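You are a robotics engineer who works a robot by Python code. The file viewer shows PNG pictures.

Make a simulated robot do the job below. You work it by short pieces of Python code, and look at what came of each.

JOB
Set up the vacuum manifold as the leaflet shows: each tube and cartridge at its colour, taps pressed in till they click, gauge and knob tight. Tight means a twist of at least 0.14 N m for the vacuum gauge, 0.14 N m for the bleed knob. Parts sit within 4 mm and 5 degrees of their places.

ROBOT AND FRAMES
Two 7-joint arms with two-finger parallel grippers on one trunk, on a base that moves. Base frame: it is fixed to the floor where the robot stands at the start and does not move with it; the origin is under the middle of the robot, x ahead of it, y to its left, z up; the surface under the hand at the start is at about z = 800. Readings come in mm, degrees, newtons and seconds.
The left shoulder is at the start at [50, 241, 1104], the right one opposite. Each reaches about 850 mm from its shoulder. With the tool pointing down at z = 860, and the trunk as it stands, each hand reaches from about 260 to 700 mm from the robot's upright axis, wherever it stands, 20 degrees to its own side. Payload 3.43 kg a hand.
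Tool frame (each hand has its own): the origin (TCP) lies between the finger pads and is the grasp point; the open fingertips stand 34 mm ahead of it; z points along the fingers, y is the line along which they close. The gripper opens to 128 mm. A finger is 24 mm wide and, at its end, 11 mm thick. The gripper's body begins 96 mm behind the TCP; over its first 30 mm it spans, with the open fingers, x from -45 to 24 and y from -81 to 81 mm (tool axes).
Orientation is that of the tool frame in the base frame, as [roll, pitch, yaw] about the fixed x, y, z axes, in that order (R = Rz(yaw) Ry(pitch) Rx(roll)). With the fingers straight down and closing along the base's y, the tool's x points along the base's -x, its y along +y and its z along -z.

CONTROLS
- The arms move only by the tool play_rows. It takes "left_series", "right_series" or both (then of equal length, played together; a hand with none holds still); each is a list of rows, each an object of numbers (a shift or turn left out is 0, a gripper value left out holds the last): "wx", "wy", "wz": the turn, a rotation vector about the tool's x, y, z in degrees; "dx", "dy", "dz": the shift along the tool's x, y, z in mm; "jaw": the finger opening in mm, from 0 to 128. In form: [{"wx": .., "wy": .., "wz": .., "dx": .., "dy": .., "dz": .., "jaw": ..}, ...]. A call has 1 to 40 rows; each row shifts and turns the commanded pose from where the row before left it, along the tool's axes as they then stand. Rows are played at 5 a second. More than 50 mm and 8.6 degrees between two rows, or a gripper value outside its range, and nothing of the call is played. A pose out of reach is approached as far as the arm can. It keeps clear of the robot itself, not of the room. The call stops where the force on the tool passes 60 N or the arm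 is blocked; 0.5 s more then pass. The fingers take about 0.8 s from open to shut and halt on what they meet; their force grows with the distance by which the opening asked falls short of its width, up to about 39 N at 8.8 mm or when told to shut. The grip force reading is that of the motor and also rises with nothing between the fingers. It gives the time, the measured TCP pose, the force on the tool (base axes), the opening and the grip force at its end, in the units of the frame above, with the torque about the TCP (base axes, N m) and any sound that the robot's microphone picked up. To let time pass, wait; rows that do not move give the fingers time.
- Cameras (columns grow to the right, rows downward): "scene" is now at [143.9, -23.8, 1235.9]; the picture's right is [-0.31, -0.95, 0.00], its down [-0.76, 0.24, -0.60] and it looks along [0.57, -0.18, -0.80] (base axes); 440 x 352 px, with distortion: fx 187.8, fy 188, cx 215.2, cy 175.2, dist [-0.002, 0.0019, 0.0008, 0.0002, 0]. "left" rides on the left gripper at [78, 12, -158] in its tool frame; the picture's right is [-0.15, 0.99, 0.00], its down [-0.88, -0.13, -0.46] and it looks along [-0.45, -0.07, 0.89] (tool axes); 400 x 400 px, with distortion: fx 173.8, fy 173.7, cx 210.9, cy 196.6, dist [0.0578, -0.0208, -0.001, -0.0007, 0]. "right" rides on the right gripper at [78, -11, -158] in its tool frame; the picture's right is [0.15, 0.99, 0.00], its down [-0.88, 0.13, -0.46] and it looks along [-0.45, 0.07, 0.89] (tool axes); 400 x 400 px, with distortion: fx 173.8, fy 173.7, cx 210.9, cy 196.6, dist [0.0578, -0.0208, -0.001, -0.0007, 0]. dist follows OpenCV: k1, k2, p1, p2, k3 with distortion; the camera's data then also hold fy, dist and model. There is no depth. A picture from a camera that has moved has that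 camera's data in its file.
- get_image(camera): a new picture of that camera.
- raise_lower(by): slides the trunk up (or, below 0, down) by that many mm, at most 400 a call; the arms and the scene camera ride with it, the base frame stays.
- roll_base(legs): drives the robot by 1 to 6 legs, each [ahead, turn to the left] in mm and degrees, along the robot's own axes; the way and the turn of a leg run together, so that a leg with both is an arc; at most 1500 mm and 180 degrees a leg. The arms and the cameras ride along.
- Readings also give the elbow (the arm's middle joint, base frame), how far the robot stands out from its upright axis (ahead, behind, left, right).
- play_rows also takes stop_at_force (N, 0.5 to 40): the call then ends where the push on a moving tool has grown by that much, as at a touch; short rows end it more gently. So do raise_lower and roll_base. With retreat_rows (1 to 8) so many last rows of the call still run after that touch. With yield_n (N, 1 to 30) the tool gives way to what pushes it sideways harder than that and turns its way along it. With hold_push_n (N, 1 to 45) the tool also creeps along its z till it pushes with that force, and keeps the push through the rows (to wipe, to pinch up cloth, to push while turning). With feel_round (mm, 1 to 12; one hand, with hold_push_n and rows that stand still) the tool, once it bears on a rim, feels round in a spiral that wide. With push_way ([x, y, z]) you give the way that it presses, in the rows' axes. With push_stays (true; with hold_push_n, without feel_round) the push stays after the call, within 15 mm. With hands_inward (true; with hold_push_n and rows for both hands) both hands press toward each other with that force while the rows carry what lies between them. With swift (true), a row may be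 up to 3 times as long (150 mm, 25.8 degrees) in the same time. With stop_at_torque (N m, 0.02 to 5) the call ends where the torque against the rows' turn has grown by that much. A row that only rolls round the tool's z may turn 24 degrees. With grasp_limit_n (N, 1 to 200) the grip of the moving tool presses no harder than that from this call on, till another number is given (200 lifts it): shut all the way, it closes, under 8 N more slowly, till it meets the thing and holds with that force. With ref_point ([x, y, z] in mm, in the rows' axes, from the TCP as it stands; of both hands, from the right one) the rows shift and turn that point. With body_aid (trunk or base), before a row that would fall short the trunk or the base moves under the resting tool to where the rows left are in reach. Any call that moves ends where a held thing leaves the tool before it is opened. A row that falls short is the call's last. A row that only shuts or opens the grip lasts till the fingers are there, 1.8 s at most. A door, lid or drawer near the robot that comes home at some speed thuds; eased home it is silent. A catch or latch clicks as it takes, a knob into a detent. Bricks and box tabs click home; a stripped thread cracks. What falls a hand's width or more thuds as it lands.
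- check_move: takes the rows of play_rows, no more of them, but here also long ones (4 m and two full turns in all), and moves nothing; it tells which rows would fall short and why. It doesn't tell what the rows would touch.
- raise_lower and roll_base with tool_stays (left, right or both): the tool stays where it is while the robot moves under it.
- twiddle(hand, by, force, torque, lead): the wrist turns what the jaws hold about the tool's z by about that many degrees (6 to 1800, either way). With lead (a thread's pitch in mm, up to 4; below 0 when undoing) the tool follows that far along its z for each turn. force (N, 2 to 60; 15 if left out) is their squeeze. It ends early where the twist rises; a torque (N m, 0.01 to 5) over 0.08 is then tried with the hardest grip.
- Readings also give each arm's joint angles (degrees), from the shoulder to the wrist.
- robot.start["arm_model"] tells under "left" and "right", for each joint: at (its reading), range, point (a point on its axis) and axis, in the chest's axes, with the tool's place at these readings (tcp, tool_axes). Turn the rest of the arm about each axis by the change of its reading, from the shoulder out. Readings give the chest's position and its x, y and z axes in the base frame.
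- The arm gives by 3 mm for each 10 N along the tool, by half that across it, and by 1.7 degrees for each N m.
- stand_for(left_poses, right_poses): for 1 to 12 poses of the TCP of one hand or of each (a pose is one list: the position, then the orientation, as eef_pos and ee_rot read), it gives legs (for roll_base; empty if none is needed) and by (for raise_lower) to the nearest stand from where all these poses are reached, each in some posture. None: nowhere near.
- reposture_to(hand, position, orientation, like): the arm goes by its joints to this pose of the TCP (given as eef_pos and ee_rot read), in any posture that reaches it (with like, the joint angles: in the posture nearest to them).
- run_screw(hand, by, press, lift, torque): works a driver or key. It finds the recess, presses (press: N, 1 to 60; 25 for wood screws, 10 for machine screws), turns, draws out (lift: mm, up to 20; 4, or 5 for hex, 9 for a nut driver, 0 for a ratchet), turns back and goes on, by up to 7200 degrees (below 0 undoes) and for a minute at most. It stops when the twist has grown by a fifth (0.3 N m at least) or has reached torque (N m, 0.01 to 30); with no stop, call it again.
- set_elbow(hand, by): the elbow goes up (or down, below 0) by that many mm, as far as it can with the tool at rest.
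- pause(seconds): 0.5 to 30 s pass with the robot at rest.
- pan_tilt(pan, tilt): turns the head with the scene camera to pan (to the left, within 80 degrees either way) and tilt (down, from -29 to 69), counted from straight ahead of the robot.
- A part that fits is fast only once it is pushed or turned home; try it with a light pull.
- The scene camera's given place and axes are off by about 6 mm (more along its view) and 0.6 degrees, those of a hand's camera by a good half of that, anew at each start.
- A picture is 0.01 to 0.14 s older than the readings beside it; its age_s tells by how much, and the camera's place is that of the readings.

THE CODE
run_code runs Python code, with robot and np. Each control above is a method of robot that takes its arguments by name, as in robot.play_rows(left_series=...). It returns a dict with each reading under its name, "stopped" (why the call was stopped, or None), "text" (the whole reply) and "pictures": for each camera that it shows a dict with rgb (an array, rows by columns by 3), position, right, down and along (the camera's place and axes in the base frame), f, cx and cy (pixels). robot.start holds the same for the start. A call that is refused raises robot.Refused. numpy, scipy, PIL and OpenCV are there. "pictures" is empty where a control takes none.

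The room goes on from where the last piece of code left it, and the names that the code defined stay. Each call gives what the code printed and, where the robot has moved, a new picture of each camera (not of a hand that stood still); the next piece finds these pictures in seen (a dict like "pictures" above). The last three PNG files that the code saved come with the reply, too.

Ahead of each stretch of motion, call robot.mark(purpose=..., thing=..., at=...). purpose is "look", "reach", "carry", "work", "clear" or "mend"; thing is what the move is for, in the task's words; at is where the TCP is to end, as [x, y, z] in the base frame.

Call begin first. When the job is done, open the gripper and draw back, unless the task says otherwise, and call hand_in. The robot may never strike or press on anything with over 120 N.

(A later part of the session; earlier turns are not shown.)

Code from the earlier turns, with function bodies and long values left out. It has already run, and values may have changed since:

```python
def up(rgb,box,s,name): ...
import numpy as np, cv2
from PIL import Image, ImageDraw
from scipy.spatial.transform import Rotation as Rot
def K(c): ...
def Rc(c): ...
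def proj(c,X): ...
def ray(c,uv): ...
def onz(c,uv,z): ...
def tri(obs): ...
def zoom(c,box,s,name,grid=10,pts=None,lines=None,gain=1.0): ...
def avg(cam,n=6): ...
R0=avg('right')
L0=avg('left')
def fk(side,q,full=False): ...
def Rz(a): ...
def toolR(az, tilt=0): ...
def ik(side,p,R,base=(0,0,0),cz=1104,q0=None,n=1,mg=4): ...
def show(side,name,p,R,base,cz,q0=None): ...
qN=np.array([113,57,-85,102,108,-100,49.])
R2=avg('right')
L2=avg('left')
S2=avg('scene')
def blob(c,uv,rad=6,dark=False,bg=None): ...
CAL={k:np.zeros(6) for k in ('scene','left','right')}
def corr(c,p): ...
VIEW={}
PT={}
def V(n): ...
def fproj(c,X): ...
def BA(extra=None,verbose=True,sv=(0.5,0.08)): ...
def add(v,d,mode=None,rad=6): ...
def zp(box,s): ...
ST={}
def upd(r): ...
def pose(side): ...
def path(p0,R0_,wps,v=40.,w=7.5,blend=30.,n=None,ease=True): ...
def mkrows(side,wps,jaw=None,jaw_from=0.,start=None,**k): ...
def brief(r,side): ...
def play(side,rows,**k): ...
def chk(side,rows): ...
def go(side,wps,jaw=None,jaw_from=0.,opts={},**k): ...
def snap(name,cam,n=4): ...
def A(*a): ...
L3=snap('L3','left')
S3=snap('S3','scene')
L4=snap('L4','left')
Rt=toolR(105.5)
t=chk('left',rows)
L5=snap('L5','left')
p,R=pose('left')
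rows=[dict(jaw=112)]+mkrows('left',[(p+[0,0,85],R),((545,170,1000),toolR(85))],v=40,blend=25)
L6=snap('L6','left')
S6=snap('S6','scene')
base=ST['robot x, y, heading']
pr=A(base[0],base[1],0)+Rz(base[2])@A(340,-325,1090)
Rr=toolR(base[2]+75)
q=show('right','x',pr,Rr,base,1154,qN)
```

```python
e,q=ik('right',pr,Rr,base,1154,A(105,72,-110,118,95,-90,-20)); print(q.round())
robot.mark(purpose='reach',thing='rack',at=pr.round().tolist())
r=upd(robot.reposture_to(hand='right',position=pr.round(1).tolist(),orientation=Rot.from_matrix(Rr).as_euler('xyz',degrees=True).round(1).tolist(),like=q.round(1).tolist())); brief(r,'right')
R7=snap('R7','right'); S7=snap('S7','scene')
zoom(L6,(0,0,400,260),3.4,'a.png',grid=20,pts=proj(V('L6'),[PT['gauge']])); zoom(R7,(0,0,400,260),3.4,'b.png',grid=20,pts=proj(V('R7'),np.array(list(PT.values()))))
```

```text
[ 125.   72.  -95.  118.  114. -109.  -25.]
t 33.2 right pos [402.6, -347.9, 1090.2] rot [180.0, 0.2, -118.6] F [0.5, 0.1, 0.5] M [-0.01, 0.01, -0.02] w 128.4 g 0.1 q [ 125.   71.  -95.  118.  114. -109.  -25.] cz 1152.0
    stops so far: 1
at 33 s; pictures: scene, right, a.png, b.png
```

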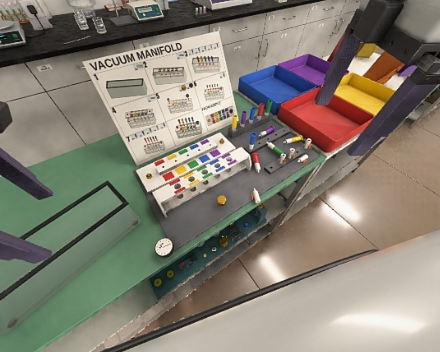

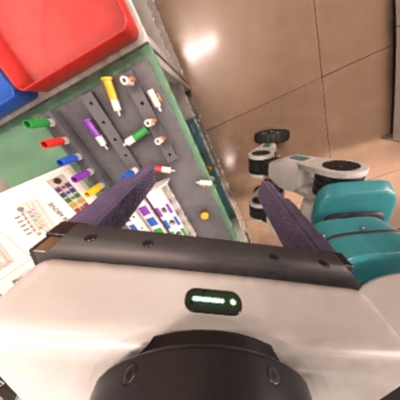

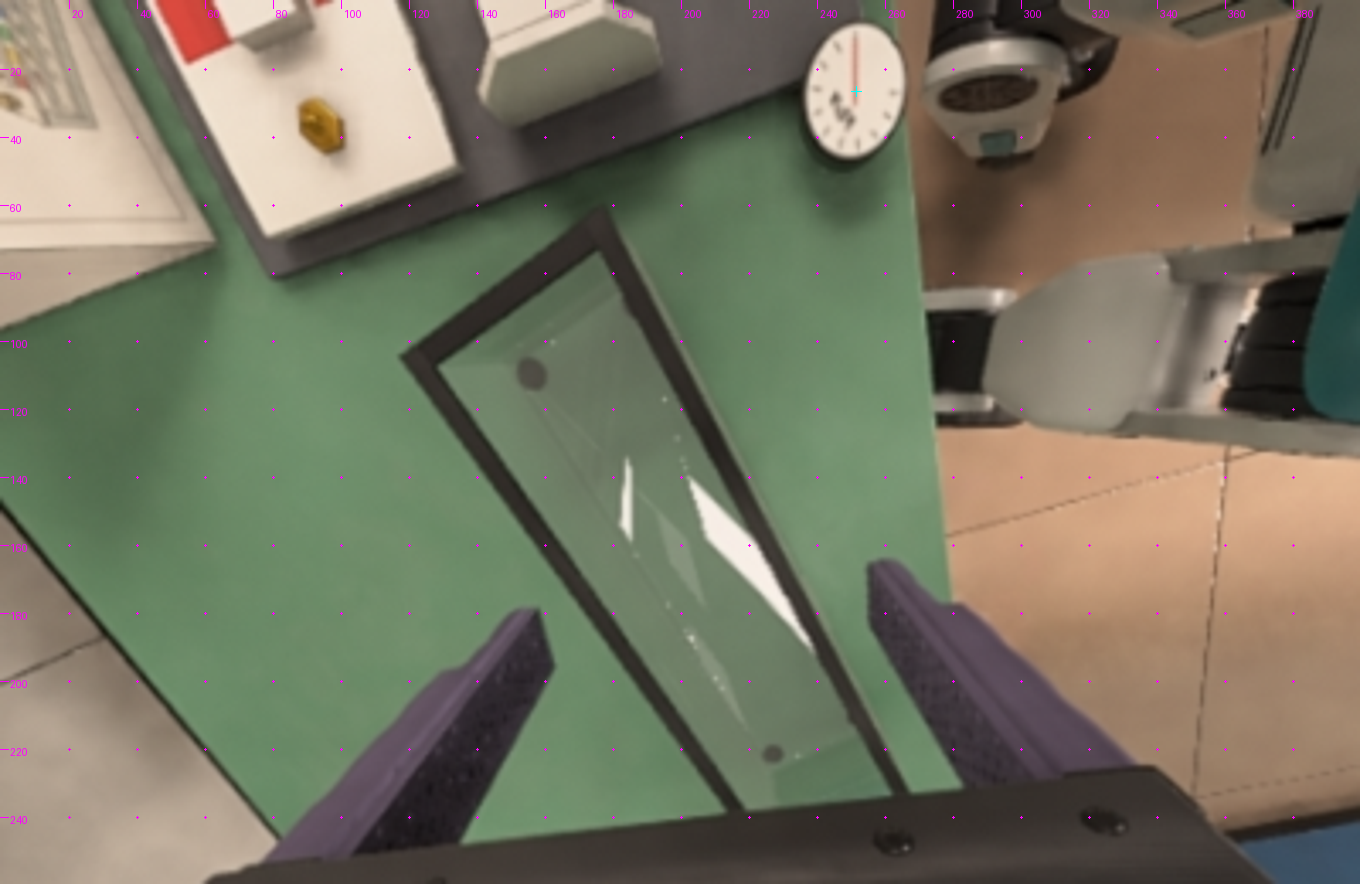

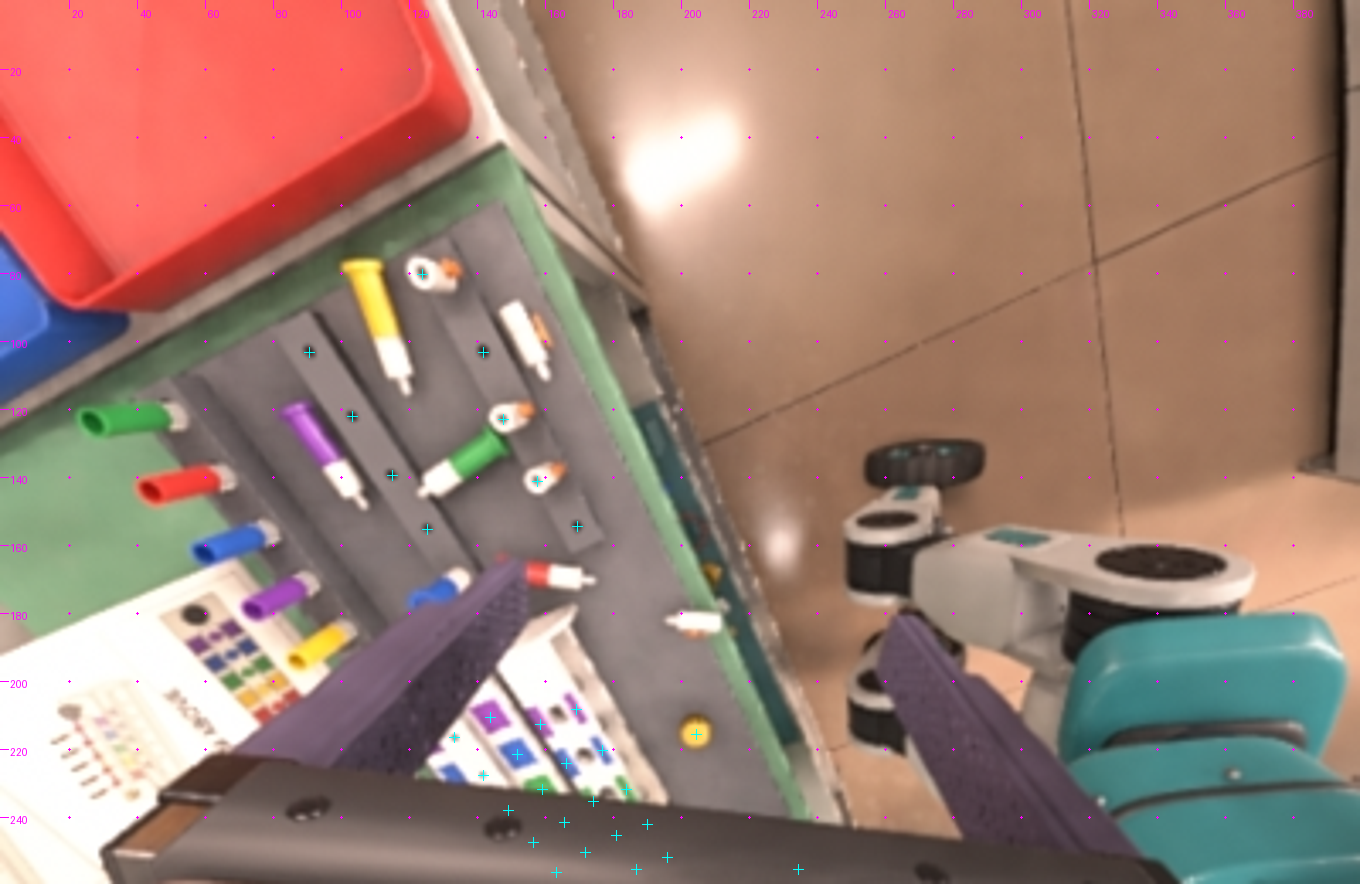

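```python
robot.mark(purpose='reach',thing='bleed knob',at=[487,-164,842])
rows=mkrows('left',[((500,-70,985),toolR(20)),((487,-164,895),toolR(-5))],jaw=50,blend=60)
t=chk('left',rows); print(t)
if 'every row' in t: r=play('left',rows)
L8=snap('L8','left')
zoom(L8,(40,40,380,260),4,'a.png',grid=20,pts=proj(V('L8'),np.array(list(PT.values()))))
zoom(R7,(10,60,230,240),6,'b.png')
```

```text
every row is in reach
t 36.5 left pos [487.2, -164.3, 896.3] rot [179.9, -0.4, 174.7] F [0.3, -0.2, 0.7] M [0.03, -0.03, -0.01] w 49.9 g 0.0 q [  99.  -11. -104.   79.  -78.   77.  -85.] cz 1153.1
    left joints allow a turn about the tool's z of: [80.0, -200.0]
    stops so far: 1
at 36 s; pictures: scene, left, a.png, b.png
```

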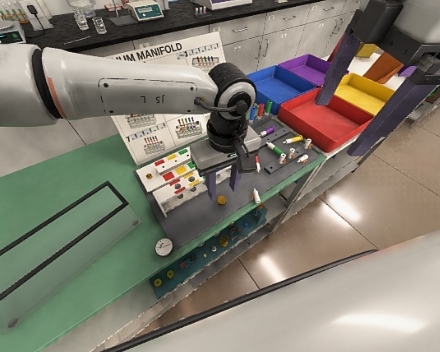

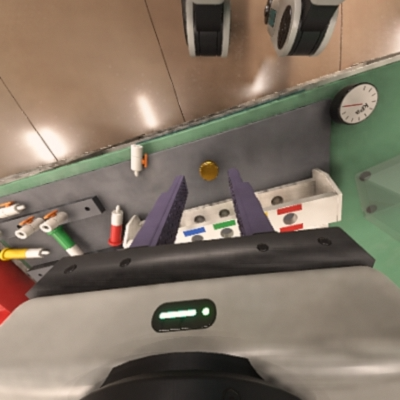

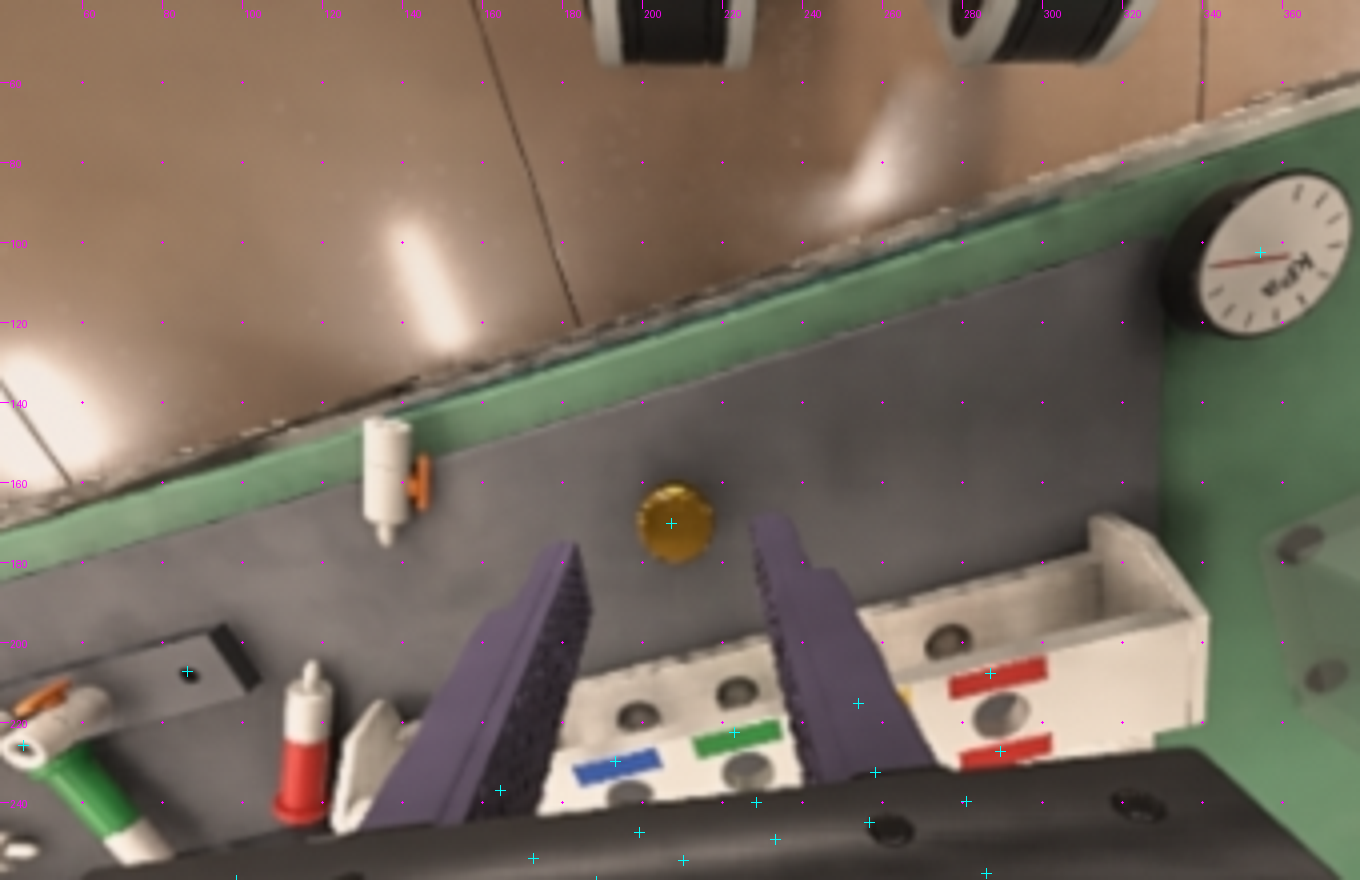

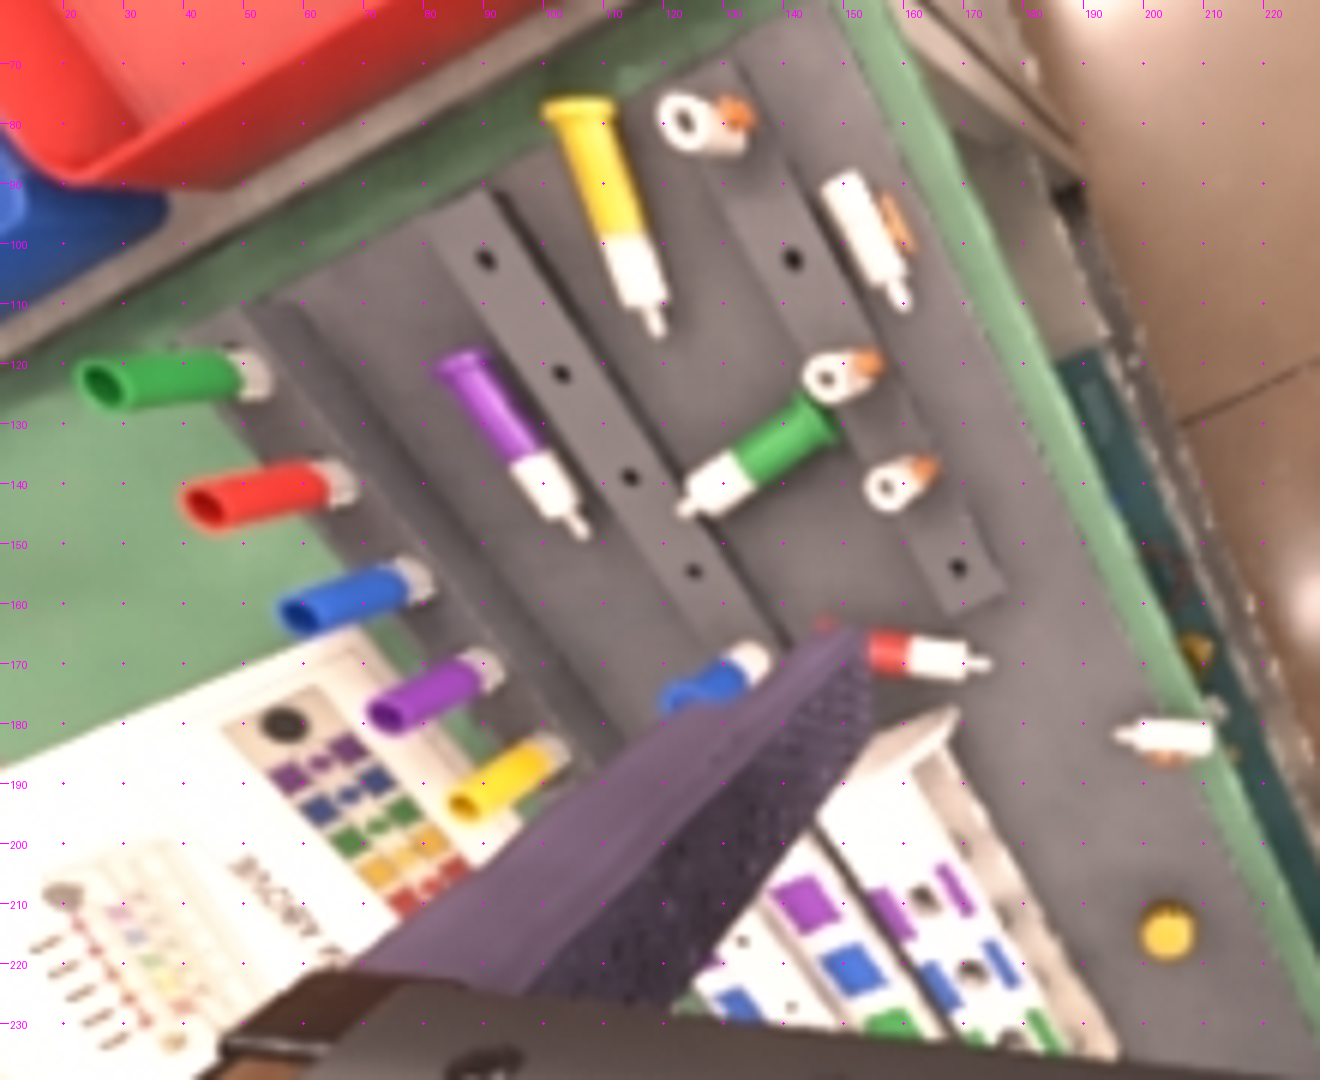

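```python
z=zp((10,60),6)
add('R7',dict(ch4=z(487,259),ch3=z(561,373),ch2=z(630,476),ch1=z(694,571),th3=z(793,259),th0=z(958,567),t4=z(686,122),t2=z(827,379),t1=z(886,487),lh_p=z(742,941),lh_b=z(791,1006)),'dark',3)
add('R7',dict(lf_p=z(807,903),lf_b=z(853,970),rf_p=z(956,890),rf_b=z(1002,964),rb_p=z(893,914),knob=z(1168,935)))
z=zp((40,40),4)
add('L8',dict(th0=z(190,674),t1=z(23,749)),'dark',4)
add('L8',dict(knob=z(676,527),gauge=z(1273,256),rf_r=z(998,677),rf_g=z(738,738),rf_b=z(617,767),rb_r=z(1007,752),g_FR=z(1300,545),g_BR=z(1326,676)))
z=zp((0,0),3.4)
add('L6',dict(gauge=z(855,92),g_BR=z(532,374),g_BL=z(772,753),K_FR=z(603,205),K_BR=z(399,355)))
z=zp((0,0),3.3)
add('L5',dict(g_BR=z(514,156),g_FR=z(718,115)))
im1=zoom(L3,(135,150,175,210),12,'a.png',grid=5); im2=zoom(L3,(245,150,285,210),12,'a.png',grid=5)
im3=zoom(R7,(135,150,175,210),12,'a.png',grid=5); im4=zoom(R7,(245,160,285,220),12,'a.png',grid=5)
def cat(ims,name):
    W=Image.new('RGB',(sum(i.width for i in ims),max(i.height for i in ims))); x=0
    for i in ims: W.paste(i,(x,0)); x+=i.width
    W.save(name)
cat([im1,im2],'a.png'); cat([zoom(R2,(135,150,175,210),12,'b.png',grid=5),im4],'b.png'); zoom(S7,(0,160,190,352),6,'c.png')
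```

```text
at 36 s; pictures: a.png, b.png, c.png
```

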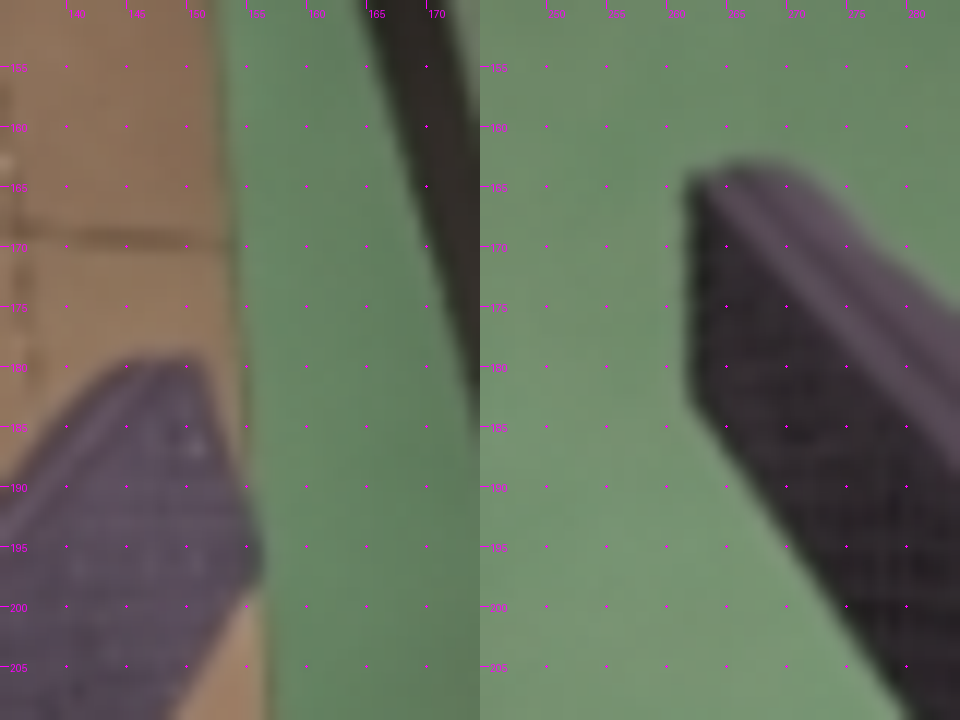

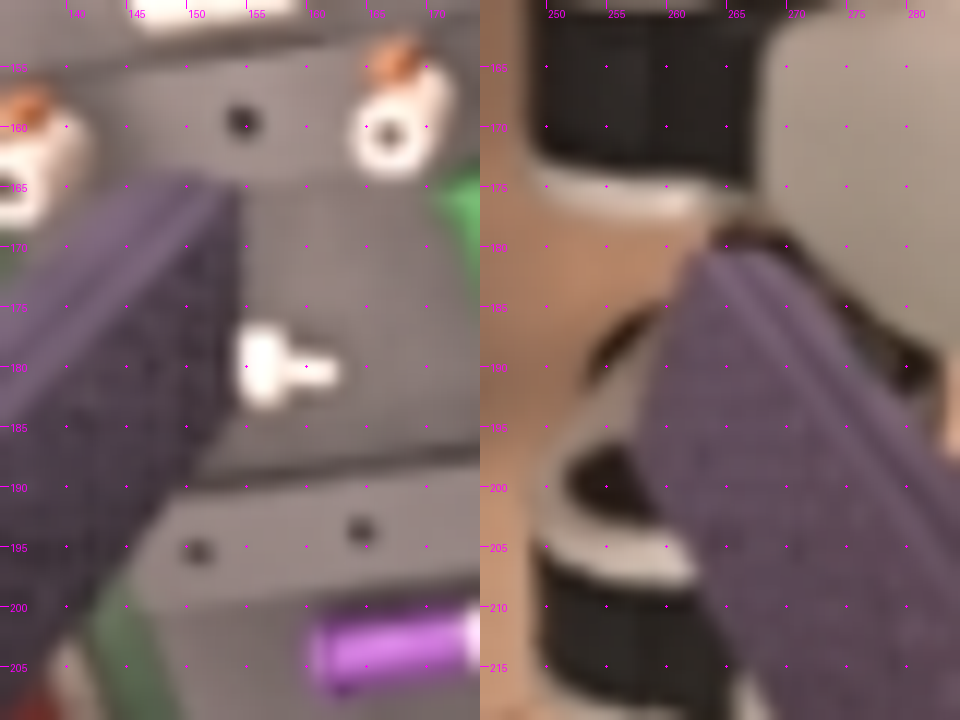

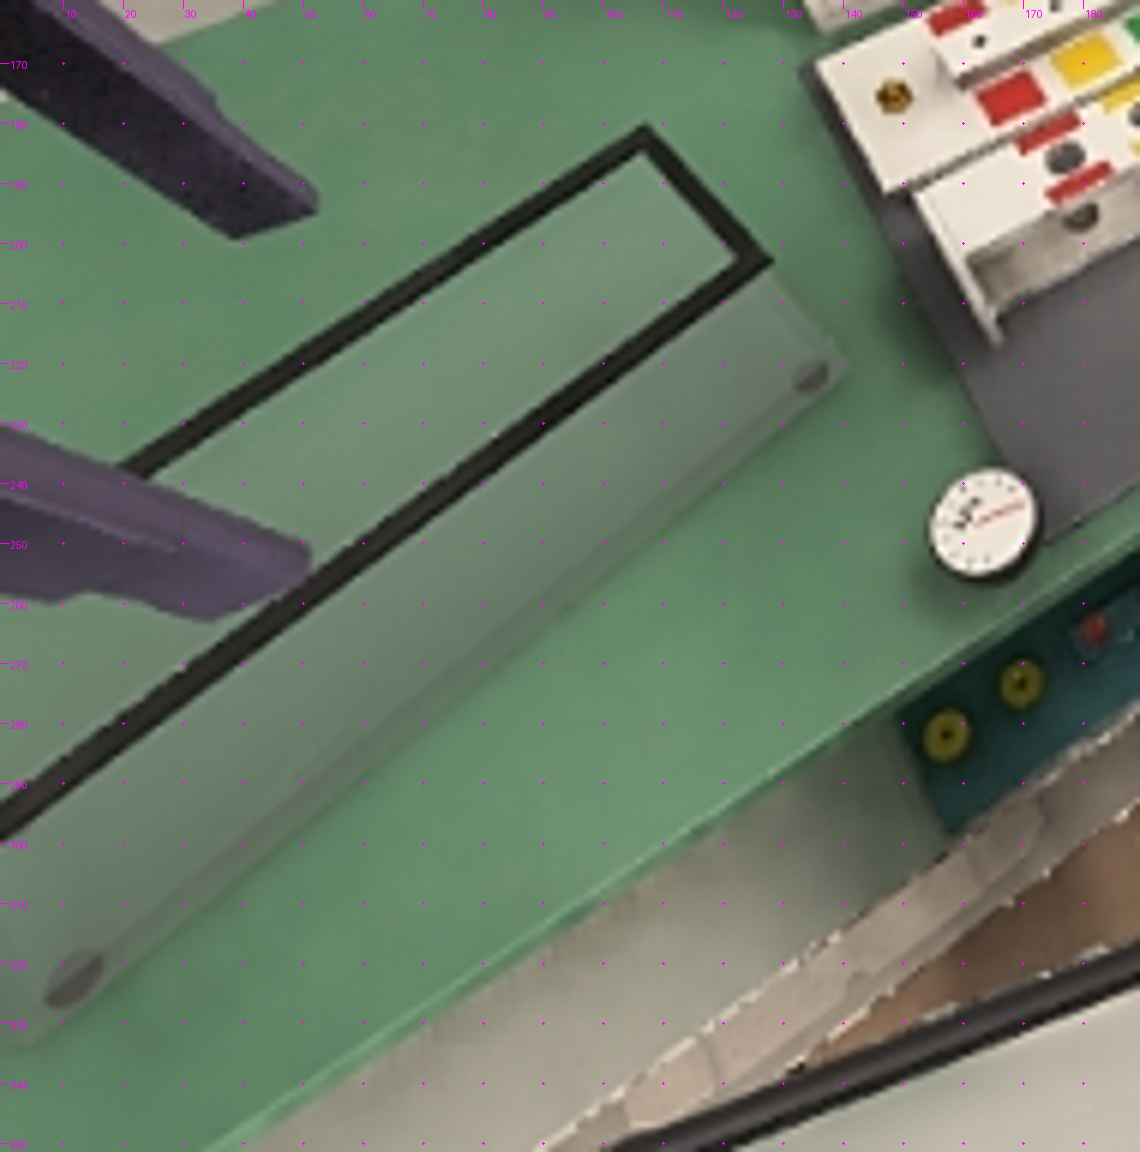

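```python
z=zp((0,160),6)
add('S7',dict(K_BR=z(645,122),K_FR=z(776,261),g_FR=z(811,377),g_FL=z(74,980),gauge=z(983,522),lf_r=z(1011,98),rf_r=z(1079,183)))
add('S7',dict(lh_r=z(980,40)),'dark',3)
def nomcam(side,c):
    s=1 if side=='left' else -1
    d=dict(c); d['position']=A(78,12 if s>0 else -11,-158)
    al=A(-0.451,-0.0675*s,0.8897); rt=A(-0.147*s,0.989,0); al/=np.linalg.norm(al); rt-=al*(rt@al); rt/=np.linalg.norm(rt)
    d['right'],d['down'],d['along']=rt,np.cross(al,rt),al; return d
NC={'left':nomcam('left',L3),'right':nomcam('right',R7)}
for sd,c in (('left',L8),('right',R7)):
    p,R=pose(sd); print(R.T@(c['position']-p),np.round(Rc(c)@R,4).tolist())
p,R=A(*robot.start['left_eef_pos']),Rot.from_euler('xyz',robot.start['left_ee_rot'],degrees=True).as_matrix(); print(R.T@(L0['position']-p))
p,R=A(*robot.start['right_eef_pos']),Rot.from_euler('xyz',robot.start['right_ee_rot'],degrees=True).as_matrix(); print(R.T@(R0['position']-p))
FT={'left':(127.9,A([151.2,178.6],[156.7,197.3],[261.6,164.0],[261.8,183.0])),'right':(128.4,A([154.3,164.6],[154.4,183.5],[262.3,180.0],[257.0,197.5]))}
for sd in FT:
    c=corr(NC[sd],CAL[sd]); print(sd,onz(c,FT[sd][1],34)); print(onz(NC[sd],FT[sd][1],34))
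```

```text
[  78.6   10.4 -157.2] [[-0.1466, 0.9892, -0.0011], [-0.8792, -0.1308, -0.4582], [-0.4534, -0.0662, 0.8889]]
[  77.8  -11.8 -158.5] [[0.1464, 0.9892, -0.0006], [-0.8814, 0.1302, -0.4541], [-0.4491, 0.067, 0.891]]
[  79.3   10.5 -159. ]
[  76.1  -12.1 -158.6]
left [[ 11.2 -63.4  34. ]
 [-13.7 -64.   34. ]
 [ 10.8  65.1  34. ]
 [-12.6  65.2  34. ]]
[[ 14.3 -68.2  34. ]
 [-10.5 -69.   34. ]
 [ 13.1  60.   34. ]
 [-10.3  59.9  34. ]]
right [[ 13.6 -63.9  34. ]
 [-10.2 -63.9  34. ]
 [ 13.7  64.7  34. ]
 [-10.3  64.9  34. ]]
[[ 11.3 -65.4  34. ]
 [-11.9 -65.3  34. ]
 [ 11.3  60.2  34. ]
 [-12.2  60.3  34. ]]
at 36 s; pictures: none, as the robot has not moved
```

```python
NC['left']['position']=A(78,11.5,-158); NC['right']['position']=A(78,-11.5,-158)
def extra(X,C):
    r=[]
    for sd,(w,uv) in FT.items():
        c=corr(NC[sd],C[sd]); P=A([12,-w/2,34],[-12,-w/2,34],[12,w/2,34],[-12,w/2,34]); r+=list(((fproj(c,P)-uv)/.5).ravel())
    def same(ks,sd=.3):
        zs=np.array([X[k][2] for k in ks if k in X]); return list((zs-zs.mean())/sd) if len(zs)>1 else []
    for g in (['lf_'+c for c in 'rygbp'],['lh_'+c for c in 'rygbp'],['rf_'+c for c in 'rygbp']+['rb_'+c for c in 'rygbp'],['ch1','ch2','ch3','ch4'],['th0','th3'],['t1','t2','t4'],
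              ['k_FL','k_FR','k_BL','k_BR','K_FR','K_BR','K_FL','K_BL'],['f_FL','f_FR','f_BL','f_BR','g_FL','g_FR','g_BL','g_BR']): r+=same(g)
    return np.array(r)
BA(extra)
for k in sorted(PT): print(k,PT[k],end='; ')
def circ(c,uvs,z):
    P=onz(c,uvs,z)[:,:2]; Aa=np.c_[2*P,np.ones(len(P))]; s=np.linalg.lstsq(Aa,(P**2).sum(1),rcond=None)[0]; return s[:2],2*np.sqrt(s[2]+s[:2]@s[:2])
th=np.linspace(0,2*np.pi,40)
def ring(c,ctr,d,zs=None):
    return proj(c,np.c_[ctr[0]+d/2*np.cos(th),ctr[1]+d/2*np.sin(th),np.full(40,ctr[2])])
k=PT['knob']
cat([zoom(L8,(190,152,226,188),18,'a.png',grid=5,lines=[ring(V('L8'),k,26)]),zoom(S7,(208,187,234,213),25,'a.png',grid=5,lines=[ring(V('S7'),k,26),ring(V('S7'),k-[0,0,18],26)])],'a.png')
```

```text
scene [ 6.44  2.43 12.56  0.5  -0.16  0.37] sd [0.9  1.16 0.86 0.12 0.1  0.09]
left [ 3.77  1.29  1.64 -0.12 -0.36  0.34] sd [0.44 0.5  0.67 0.1  0.09 0.08]
right [ 2.35  0.89 -4.79 -0.15 -0.21  0.02] sd [0.56 0.57 0.74 0.12 0.11 0.09]
L0 19 rms 0.25 [ 0.05  0.08  0.14 -0.03 -0.03  0.06] []
L2 29 rms 0.29 [ 0.26  0.28  0.44  0.09 -0.01  0.  ] []
L3 6 rms 0.30 [-0.05  0.3  -0.43  0.03 -0.01 -0.01] []
L5 2 rms 0.05 [-0.15 -0.14 -0.1  -0.02  0.01  0.01] []
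L6 4 rms 0.19 [ 0.36  0.08 -0.42 -0.01 -0.02 -0.04] []
L8 10 rms 0.26 [-0.16 -0.21  0.55 -0.03  0.02  0.02] []
R0 17 rms 0.30 [ 0.58 -0.28 -0.19 -0.05 -0.1  -0.02] [('rf_b', 1.0)]
R2 25 rms 0.30 [-0.31 -0.22  0.11 -0.05  0.04  0.03] [('rf_r', 0.8)]
R7 17 rms 0.13 [-0.05  0.17 -0.1   0.05  0.02 -0.01] []
S0 29 rms 0.34 [ 0.22  0.04 -0.11  0.    0.   -0.05] [('rf_p', 1.1)]
S2 29 rms 0.30 [-0.06  0.08  0.14  0.02 -0.    0.07] [('rf_r', 1.0)]
S7 7 rms 0.34 [-0.07 -0.09  0.02 -0.01 -0.   -0.  ] []
K_BR [638.2  68.9 899.6]; K_FR [551.1  43.4 899.3]; ch1 [ 606.8 -394.2  818.6]; ch2 [ 608.4 -434.   818.5]; ch3 [ 610.7 -473.7  818.6]; ch4 [ 612.8 -513.6  818.5]; f_BL [822.3 344.8 798.1]; f_BR [901.9  76.3 798.1]; f_FL [759.4 325.7 798. ]; f_FR [838.4  56.9 798. ]; g_BR [621.3  80.1 798.1]; g_FR [557.9  61.3 798.1]; gauge [449.2  17.5 826.4]; k_BL [833.9 364.3 899.5]; k_BR [918.2  64.8 899.7]; k_FL [744.  337.5 899.4]; k_FR [831.   38.7 899.5]; knob [ 487.2 -163.8  824. ]; lf_b [ 643.  -196.7  820.2]; lf_g [ 640.7 -154.6  820.1]; lf_p [ 645.3 -238.3  820.1]; lf_r [637.5 -71.2 820.1]; lf_y [ 639.8 -112.7  820.2]; lh_b [ 672.3 -195.3  834.4]; lh_g [ 670.6 -153.5  834.4]; lh_p [ 674.3 -236.8  834.3]; lh_r [665.7 -69.7 834.4]; lh_y [ 668.1 -111.8  834.4]; rb_b [ 583.9 -199.   863.1]; rb_g [ 580.8 -155.7  863.1]; rb_p [ 586.  -239.4  863.2]; rb_r [577.4 -72.  863. ]; rb_y [ 578.2 -113.5  862.9]; rf_b [ 552.4 -199.4  863.2]; rf_g [ 550.2 -157.4  863. ]; rf_p [ 554.6 -240.9  863.1]; rf_r [546.8 -73.5 862.7]; rf_y [ 548.5 -115.7  862.9]; t1 [ 506.9 -399.3  848.7]; t2 [ 508.7 -438.8  848.7]; t4 [ 512.8 -518.5  848.8]; th0 [ 505.1 -359.3  816.8]; th3 [ 511.1 -478.5  816.9];
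at 36 s; pictures: a.png
```

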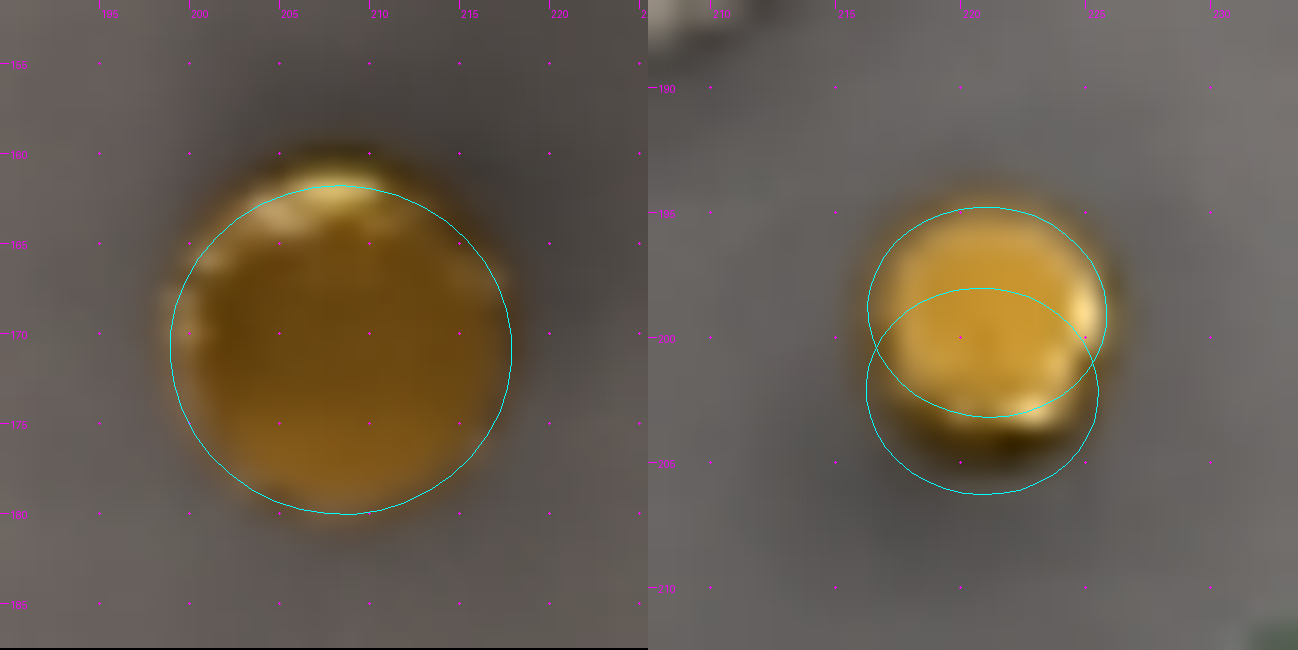

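```python
print('mat',tri([(V('L6'),(81,81.5)),(V('S7'),(132.3,171)),(V('L2'),(226,175.7))]))
LC=np.mean([PT['lh_'+c] for c in 'rygbp'],0); ul=PT['lh_r']-PT['lh_p']; print(LC,np.linalg.norm(ul)/4); ul/=np.linalg.norm(ul); nl=A(ul[1],-ul[0],0); print(np.degrees(np.arctan2(-ul[0],ul[1])))
def lidpt(a,b,z): return A(*(LC+a*ul+b*nl)[:2],z)
def lidrect(a,b,z): return A(lidpt(a,b,z),lidpt(a,-b,z),lidpt(-a,-b,z),lidpt(-a,b,z),lidpt(a,b,z))
def dense(P,n=10): return np.concatenate([np.linspace(P[i],P[i+1],n) for i in range(len(P)-1)])
def ov(v): 
    c=V(v); return [proj(c,dense(lidrect(157,45.5,820))),proj(c,dense(lidrect(103,13,834.4))),ring(c,lidpt(130,0,820),16),ring(c,lidpt(130,0,834),8),ring(c,lidpt(-130,0,820),16),ring(c,lidpt(-130,0,834),8)]
cat([zoom(L6,(60,0,145,80),10,'a.png',grid=5,lines=ov('L6')),zoom(L6,(75,15,115,60),15,'a.png',grid=5)],'a.png')
cat([zoom(S7,(130,150,175,200),14,'a.png',grid=5,lines=ov('S7')),zoom(S7,(200,125,245,165),14,'a.png',grid=5,lines=ov('S7'))],'b.png')
cat([zoom(L2,(185,140,230,185),14,'a2.png',grid=5,lines=ov('L2')),zoom(R2,(215,185,260,230),14,'a2.png',grid=5,lines=ov('R2'))],'c.png')
cat([zoom(L6,(60,0,145,80),10,'a.png',grid=5,lines=ov('L6')),zoom(L6,(75,15,115,60),15,'a.png',grid=5)],'a.png')
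```

```text
mat (array([725.1,  15.5, 802.6]), [1.7, 1.0, 1.4])
[ 670.2 -153.4  834.4] 41.83585677537815
2.9383525826862016
at 36 s; pictures: a2.png, c.png, a.png
```

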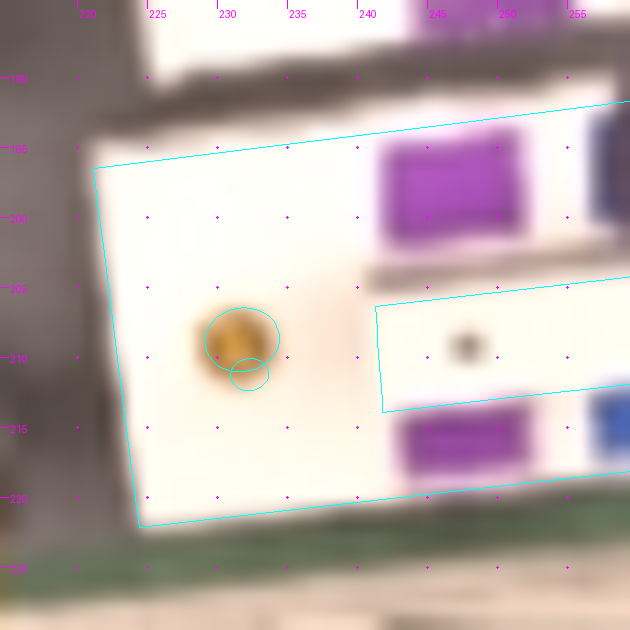

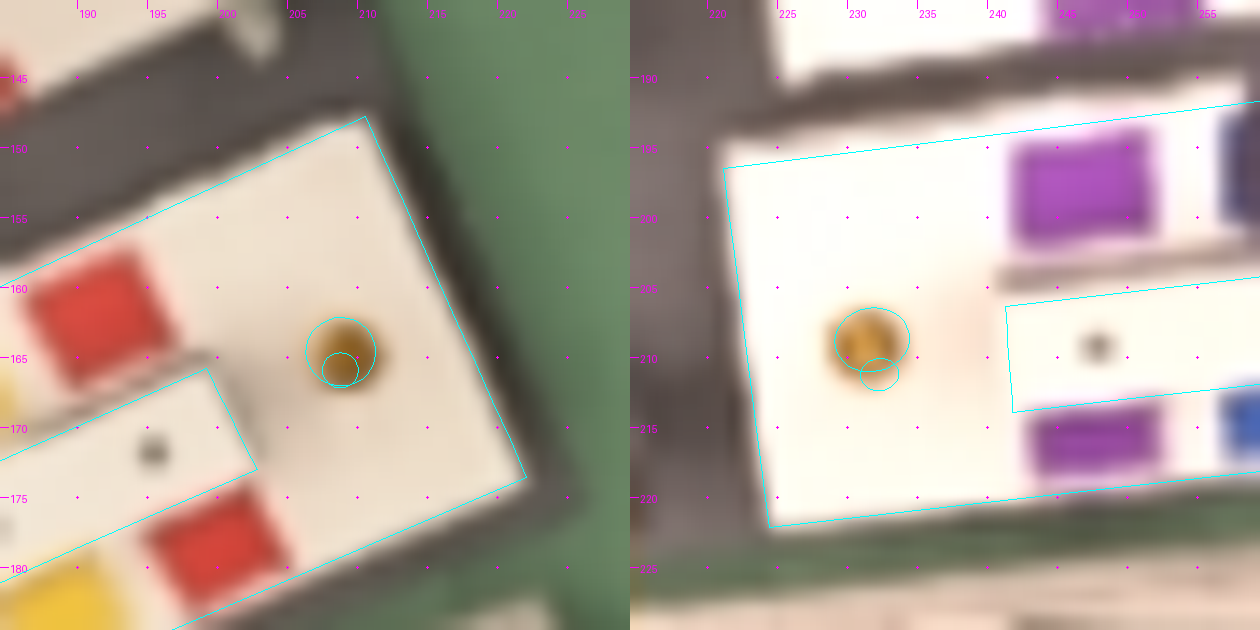

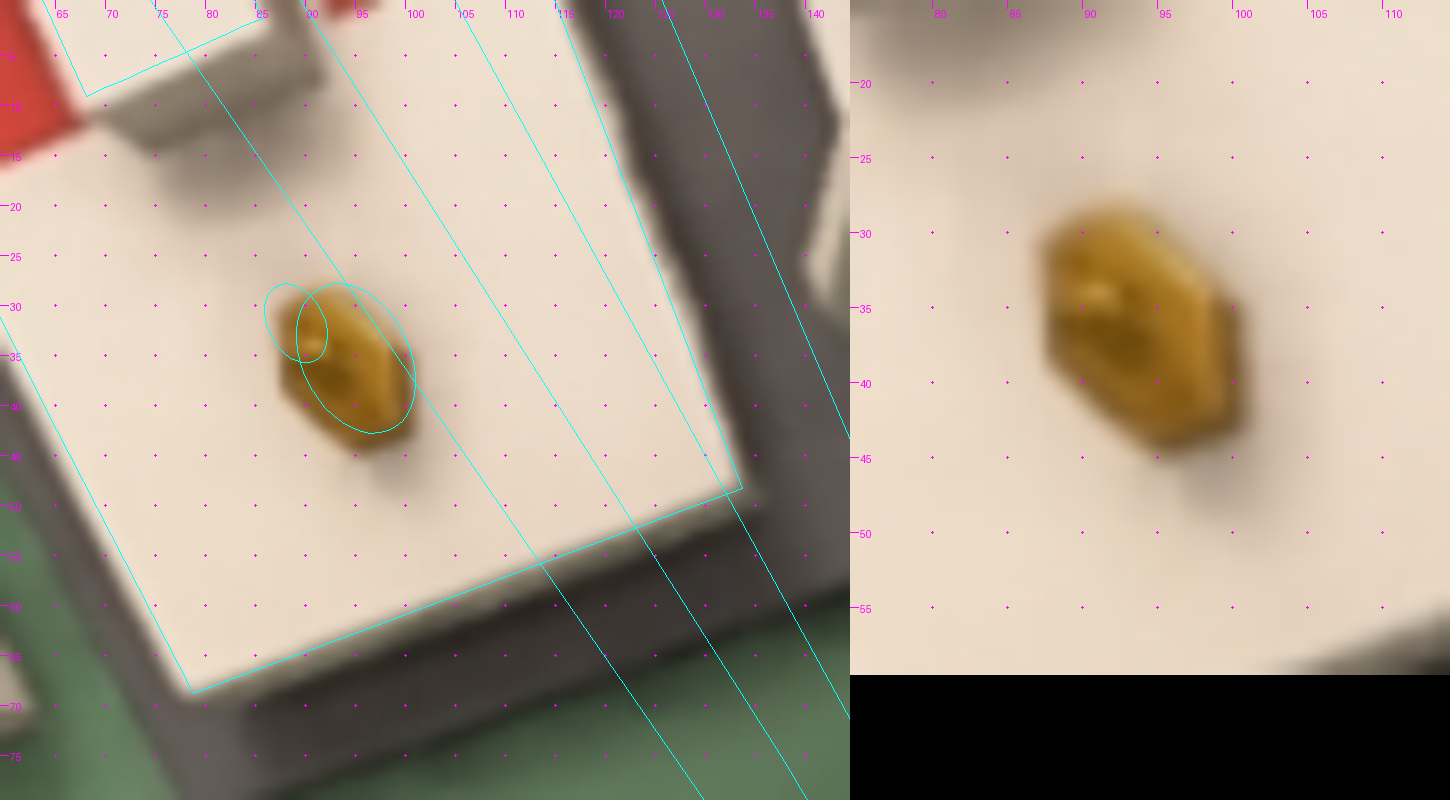

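```python
np.set_printoptions(precision=2,suppress=True,linewidth=160)
for c in (S2,S3,S6,S7,seen['scene']): print(c['position'],np.round(c['along'],4).tolist())
print(np.round(L4['position'],2),np.round(L5['position'],2))
def campose(side,c):
    n=NC[side]; R=Rc(c).T@Rc(n); return c['position']-R@n['position'],R
def eul(R): return Rot.from_matrix(R).as_euler('xyz',degrees=True)
for nm in ('L3','L5','L6','L8'):
    p,R=campose('left',VIEW[nm][1]); print(nm,p,eul(R))
p,R=campose('right',R7); print(p,eul(R))
b=ST['robot x, y, heading']
for sd in ('left','right'):
    a,R=fk(sd,ST[sd+'_joint angles']); C=np.array(ST['chest axes']).T; print(sd,C@a+ST['chest position'],eul(C@R),ST[sd+'_eef_pos'])
```

```text
[ 280.    -8.7 1286.3] [0.5132, -0.3138, -0.7989]
[ 279.9   -8.6 1285.9] [0.5133, -0.3138, -0.7988]
[ 280.    -8.6 1287.6] [0.5131, -0.3138, -0.7989]
[ 280.    -8.7 1284.3] [0.5132, -0.3138, -0.7989]
[ 279.9   -8.6 1284.8] [0.5132, -0.3138, -0.7988]
[ 840.5  120.5 1039.8] [ 559.8  125.6 1041.1]
L3 [828.21 194.06 974.63] [179.61   0.01 -74.52]
L5 [549.72 203.71 883.06] [-179.99   -0.03  -74.23]
L6 [546.31 170.73 993.36] [-179.72    0.15  -95.04]
L8 [ 486.96 -165.18  895.72] [179.83  -0.26 174.74]
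[ 402.85 -348.14 1090.63] [-179.99    0.17 -118.65]
left [ 485.41 -165.49  895.48] [179.85  -0.31 174.58] [487.2, -164.3, 896.3]
right [ 401.11 -348.25 1090.92] [-179.97    0.33 -118.69] [402.6, -347.8, 1090.3]
at 36 s; pictures: none, as the robot has not moved
```

```python
DT={'left':[], 'right':[]}
def pose(side):
    c=robot.get_image(camera=side)['pictures'][side]; p,R=campose(side,c)
    d=tuple(np.round(R.T@(A(*ST[side+'_eef_pos'])-p),3))
    if np.linalg.norm(d)<4 and d not in DT[side]: DT[side].append(d)
    return p,R
def rep(side):
    p,R=pose(side); print('   cam-pose',p,eul(R)); return p,R
rows=mkrows('left',[((487.2,-163.8,849),toolR(-5))],v=22,jaw=40)+[dict(jaw=0)]
r=play('left',rows,grasp_limit_n=25); rep('left')
L9=snap('L9','left'); zoom(L9,(160,130,260,220),10,'a.png',grid=5)
```

```text
t 39.2 left pos [486.9, -163.3, 849.2] rot [180.0, 0.1, 175.2] F [-0.6, 0.1, -0.2] M [0.02, 0.03, -0.01] w 24.9 g 22.6 q [  95.  -11. -108.   78.  -82.   73.  -84.] cz 1153.1
    left joints allow a turn about the tool's z of: [80.0, -220.0]
    stops so far: 1
   cam-pose [ 487.52 -162.74  849.05] [179.91   0.05 175.21]
at 39 s; pictures: scene, left, a.png
```

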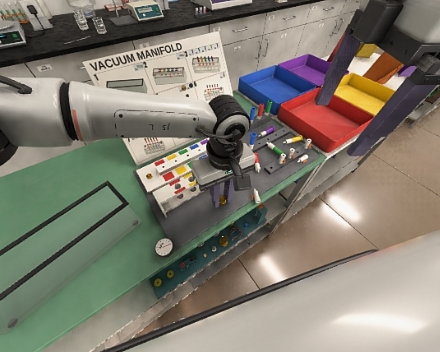

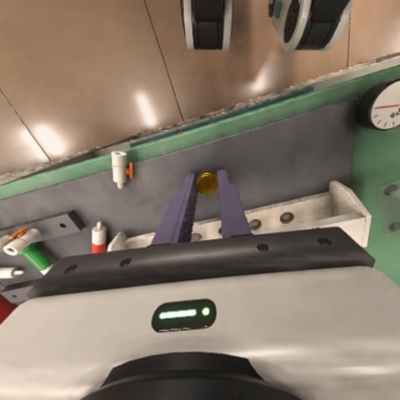

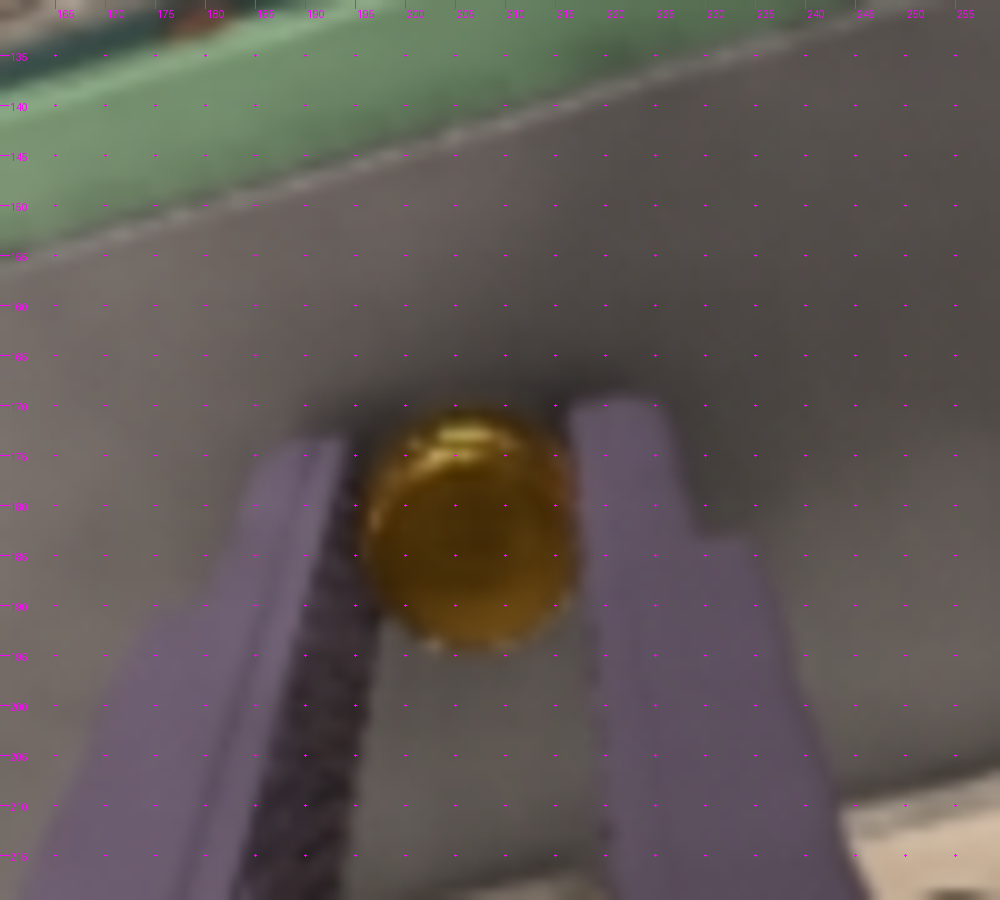

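```python
KNOBGRIP=pose('left')
robot.mark(purpose='carry',thing='bleed knob',at=[414,474,1000])
p,R=pose('left')
rows=mkrows('left',[((487,-163,985),R),((593,279,1000),toolR(16.5))],blend=70)
t=chk('left',rows); print(t)
if 'every row' in t:
    r=play('left',rows); L10=snap('L10','left')
    robot.mark(purpose='reach',thing='rack',at=[565,-157,870])
    r=upd(robot.roll_base(legs=[[0,30.5]])); brief(r,'right'); print(r['robot x, y, heading'])
    L11=snap('L11','left'); R11=snap('R11','right'); S11=snap('S11','scene')
    zoom(R11,(0,0,400,260),3.4,'a.png',grid=20,pts=proj(V('R11'),np.array(list(PT.values()))))
    zoom(L10,(0,0,400,260),3.4,'b.png',grid=20,pts=proj(V('L10'),np.array(list(PT.values()))))
    zoom(S11,(0,0,440,352),3,'c.png',grid=20,pts=proj(V('S11'),np.array(list(PT.values()))))
```

```text
every row is in reach
t 40.7 left pos [490.5, -152.0, 961.5] rot [-179.9, 0.2, 175.0] F [0.5, 0.1, -0.3] M [0.0, -0.04, -0.02] w 7.8 g 0.1 q [105.  -7. -98.  82. -74.  82. -84.] cz 1156.7
    left joints allow a turn about the tool's z of: [90.0, -210.0]
    stops so far: 1
    stopped in row 6 (left hand): the held thing left the tool; the commanded pose is now the measured one
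t 42.9 right pos [568.6, -162.5, 1090.2] rot [-180.0, 0.2, -88.0] F [-0.2, -0.2, 0.2] M [0.04, 0.02, -0.02] w 128.4 g 0.0 q [ 124.   72.  -95.  118.  114. -109.  -25.] cz 1156.1
    stops so far: 1
[146.8, 45.5, 17.0]
at 43 s; pictures: scene, right, left, a.png, b.png, c.png
```

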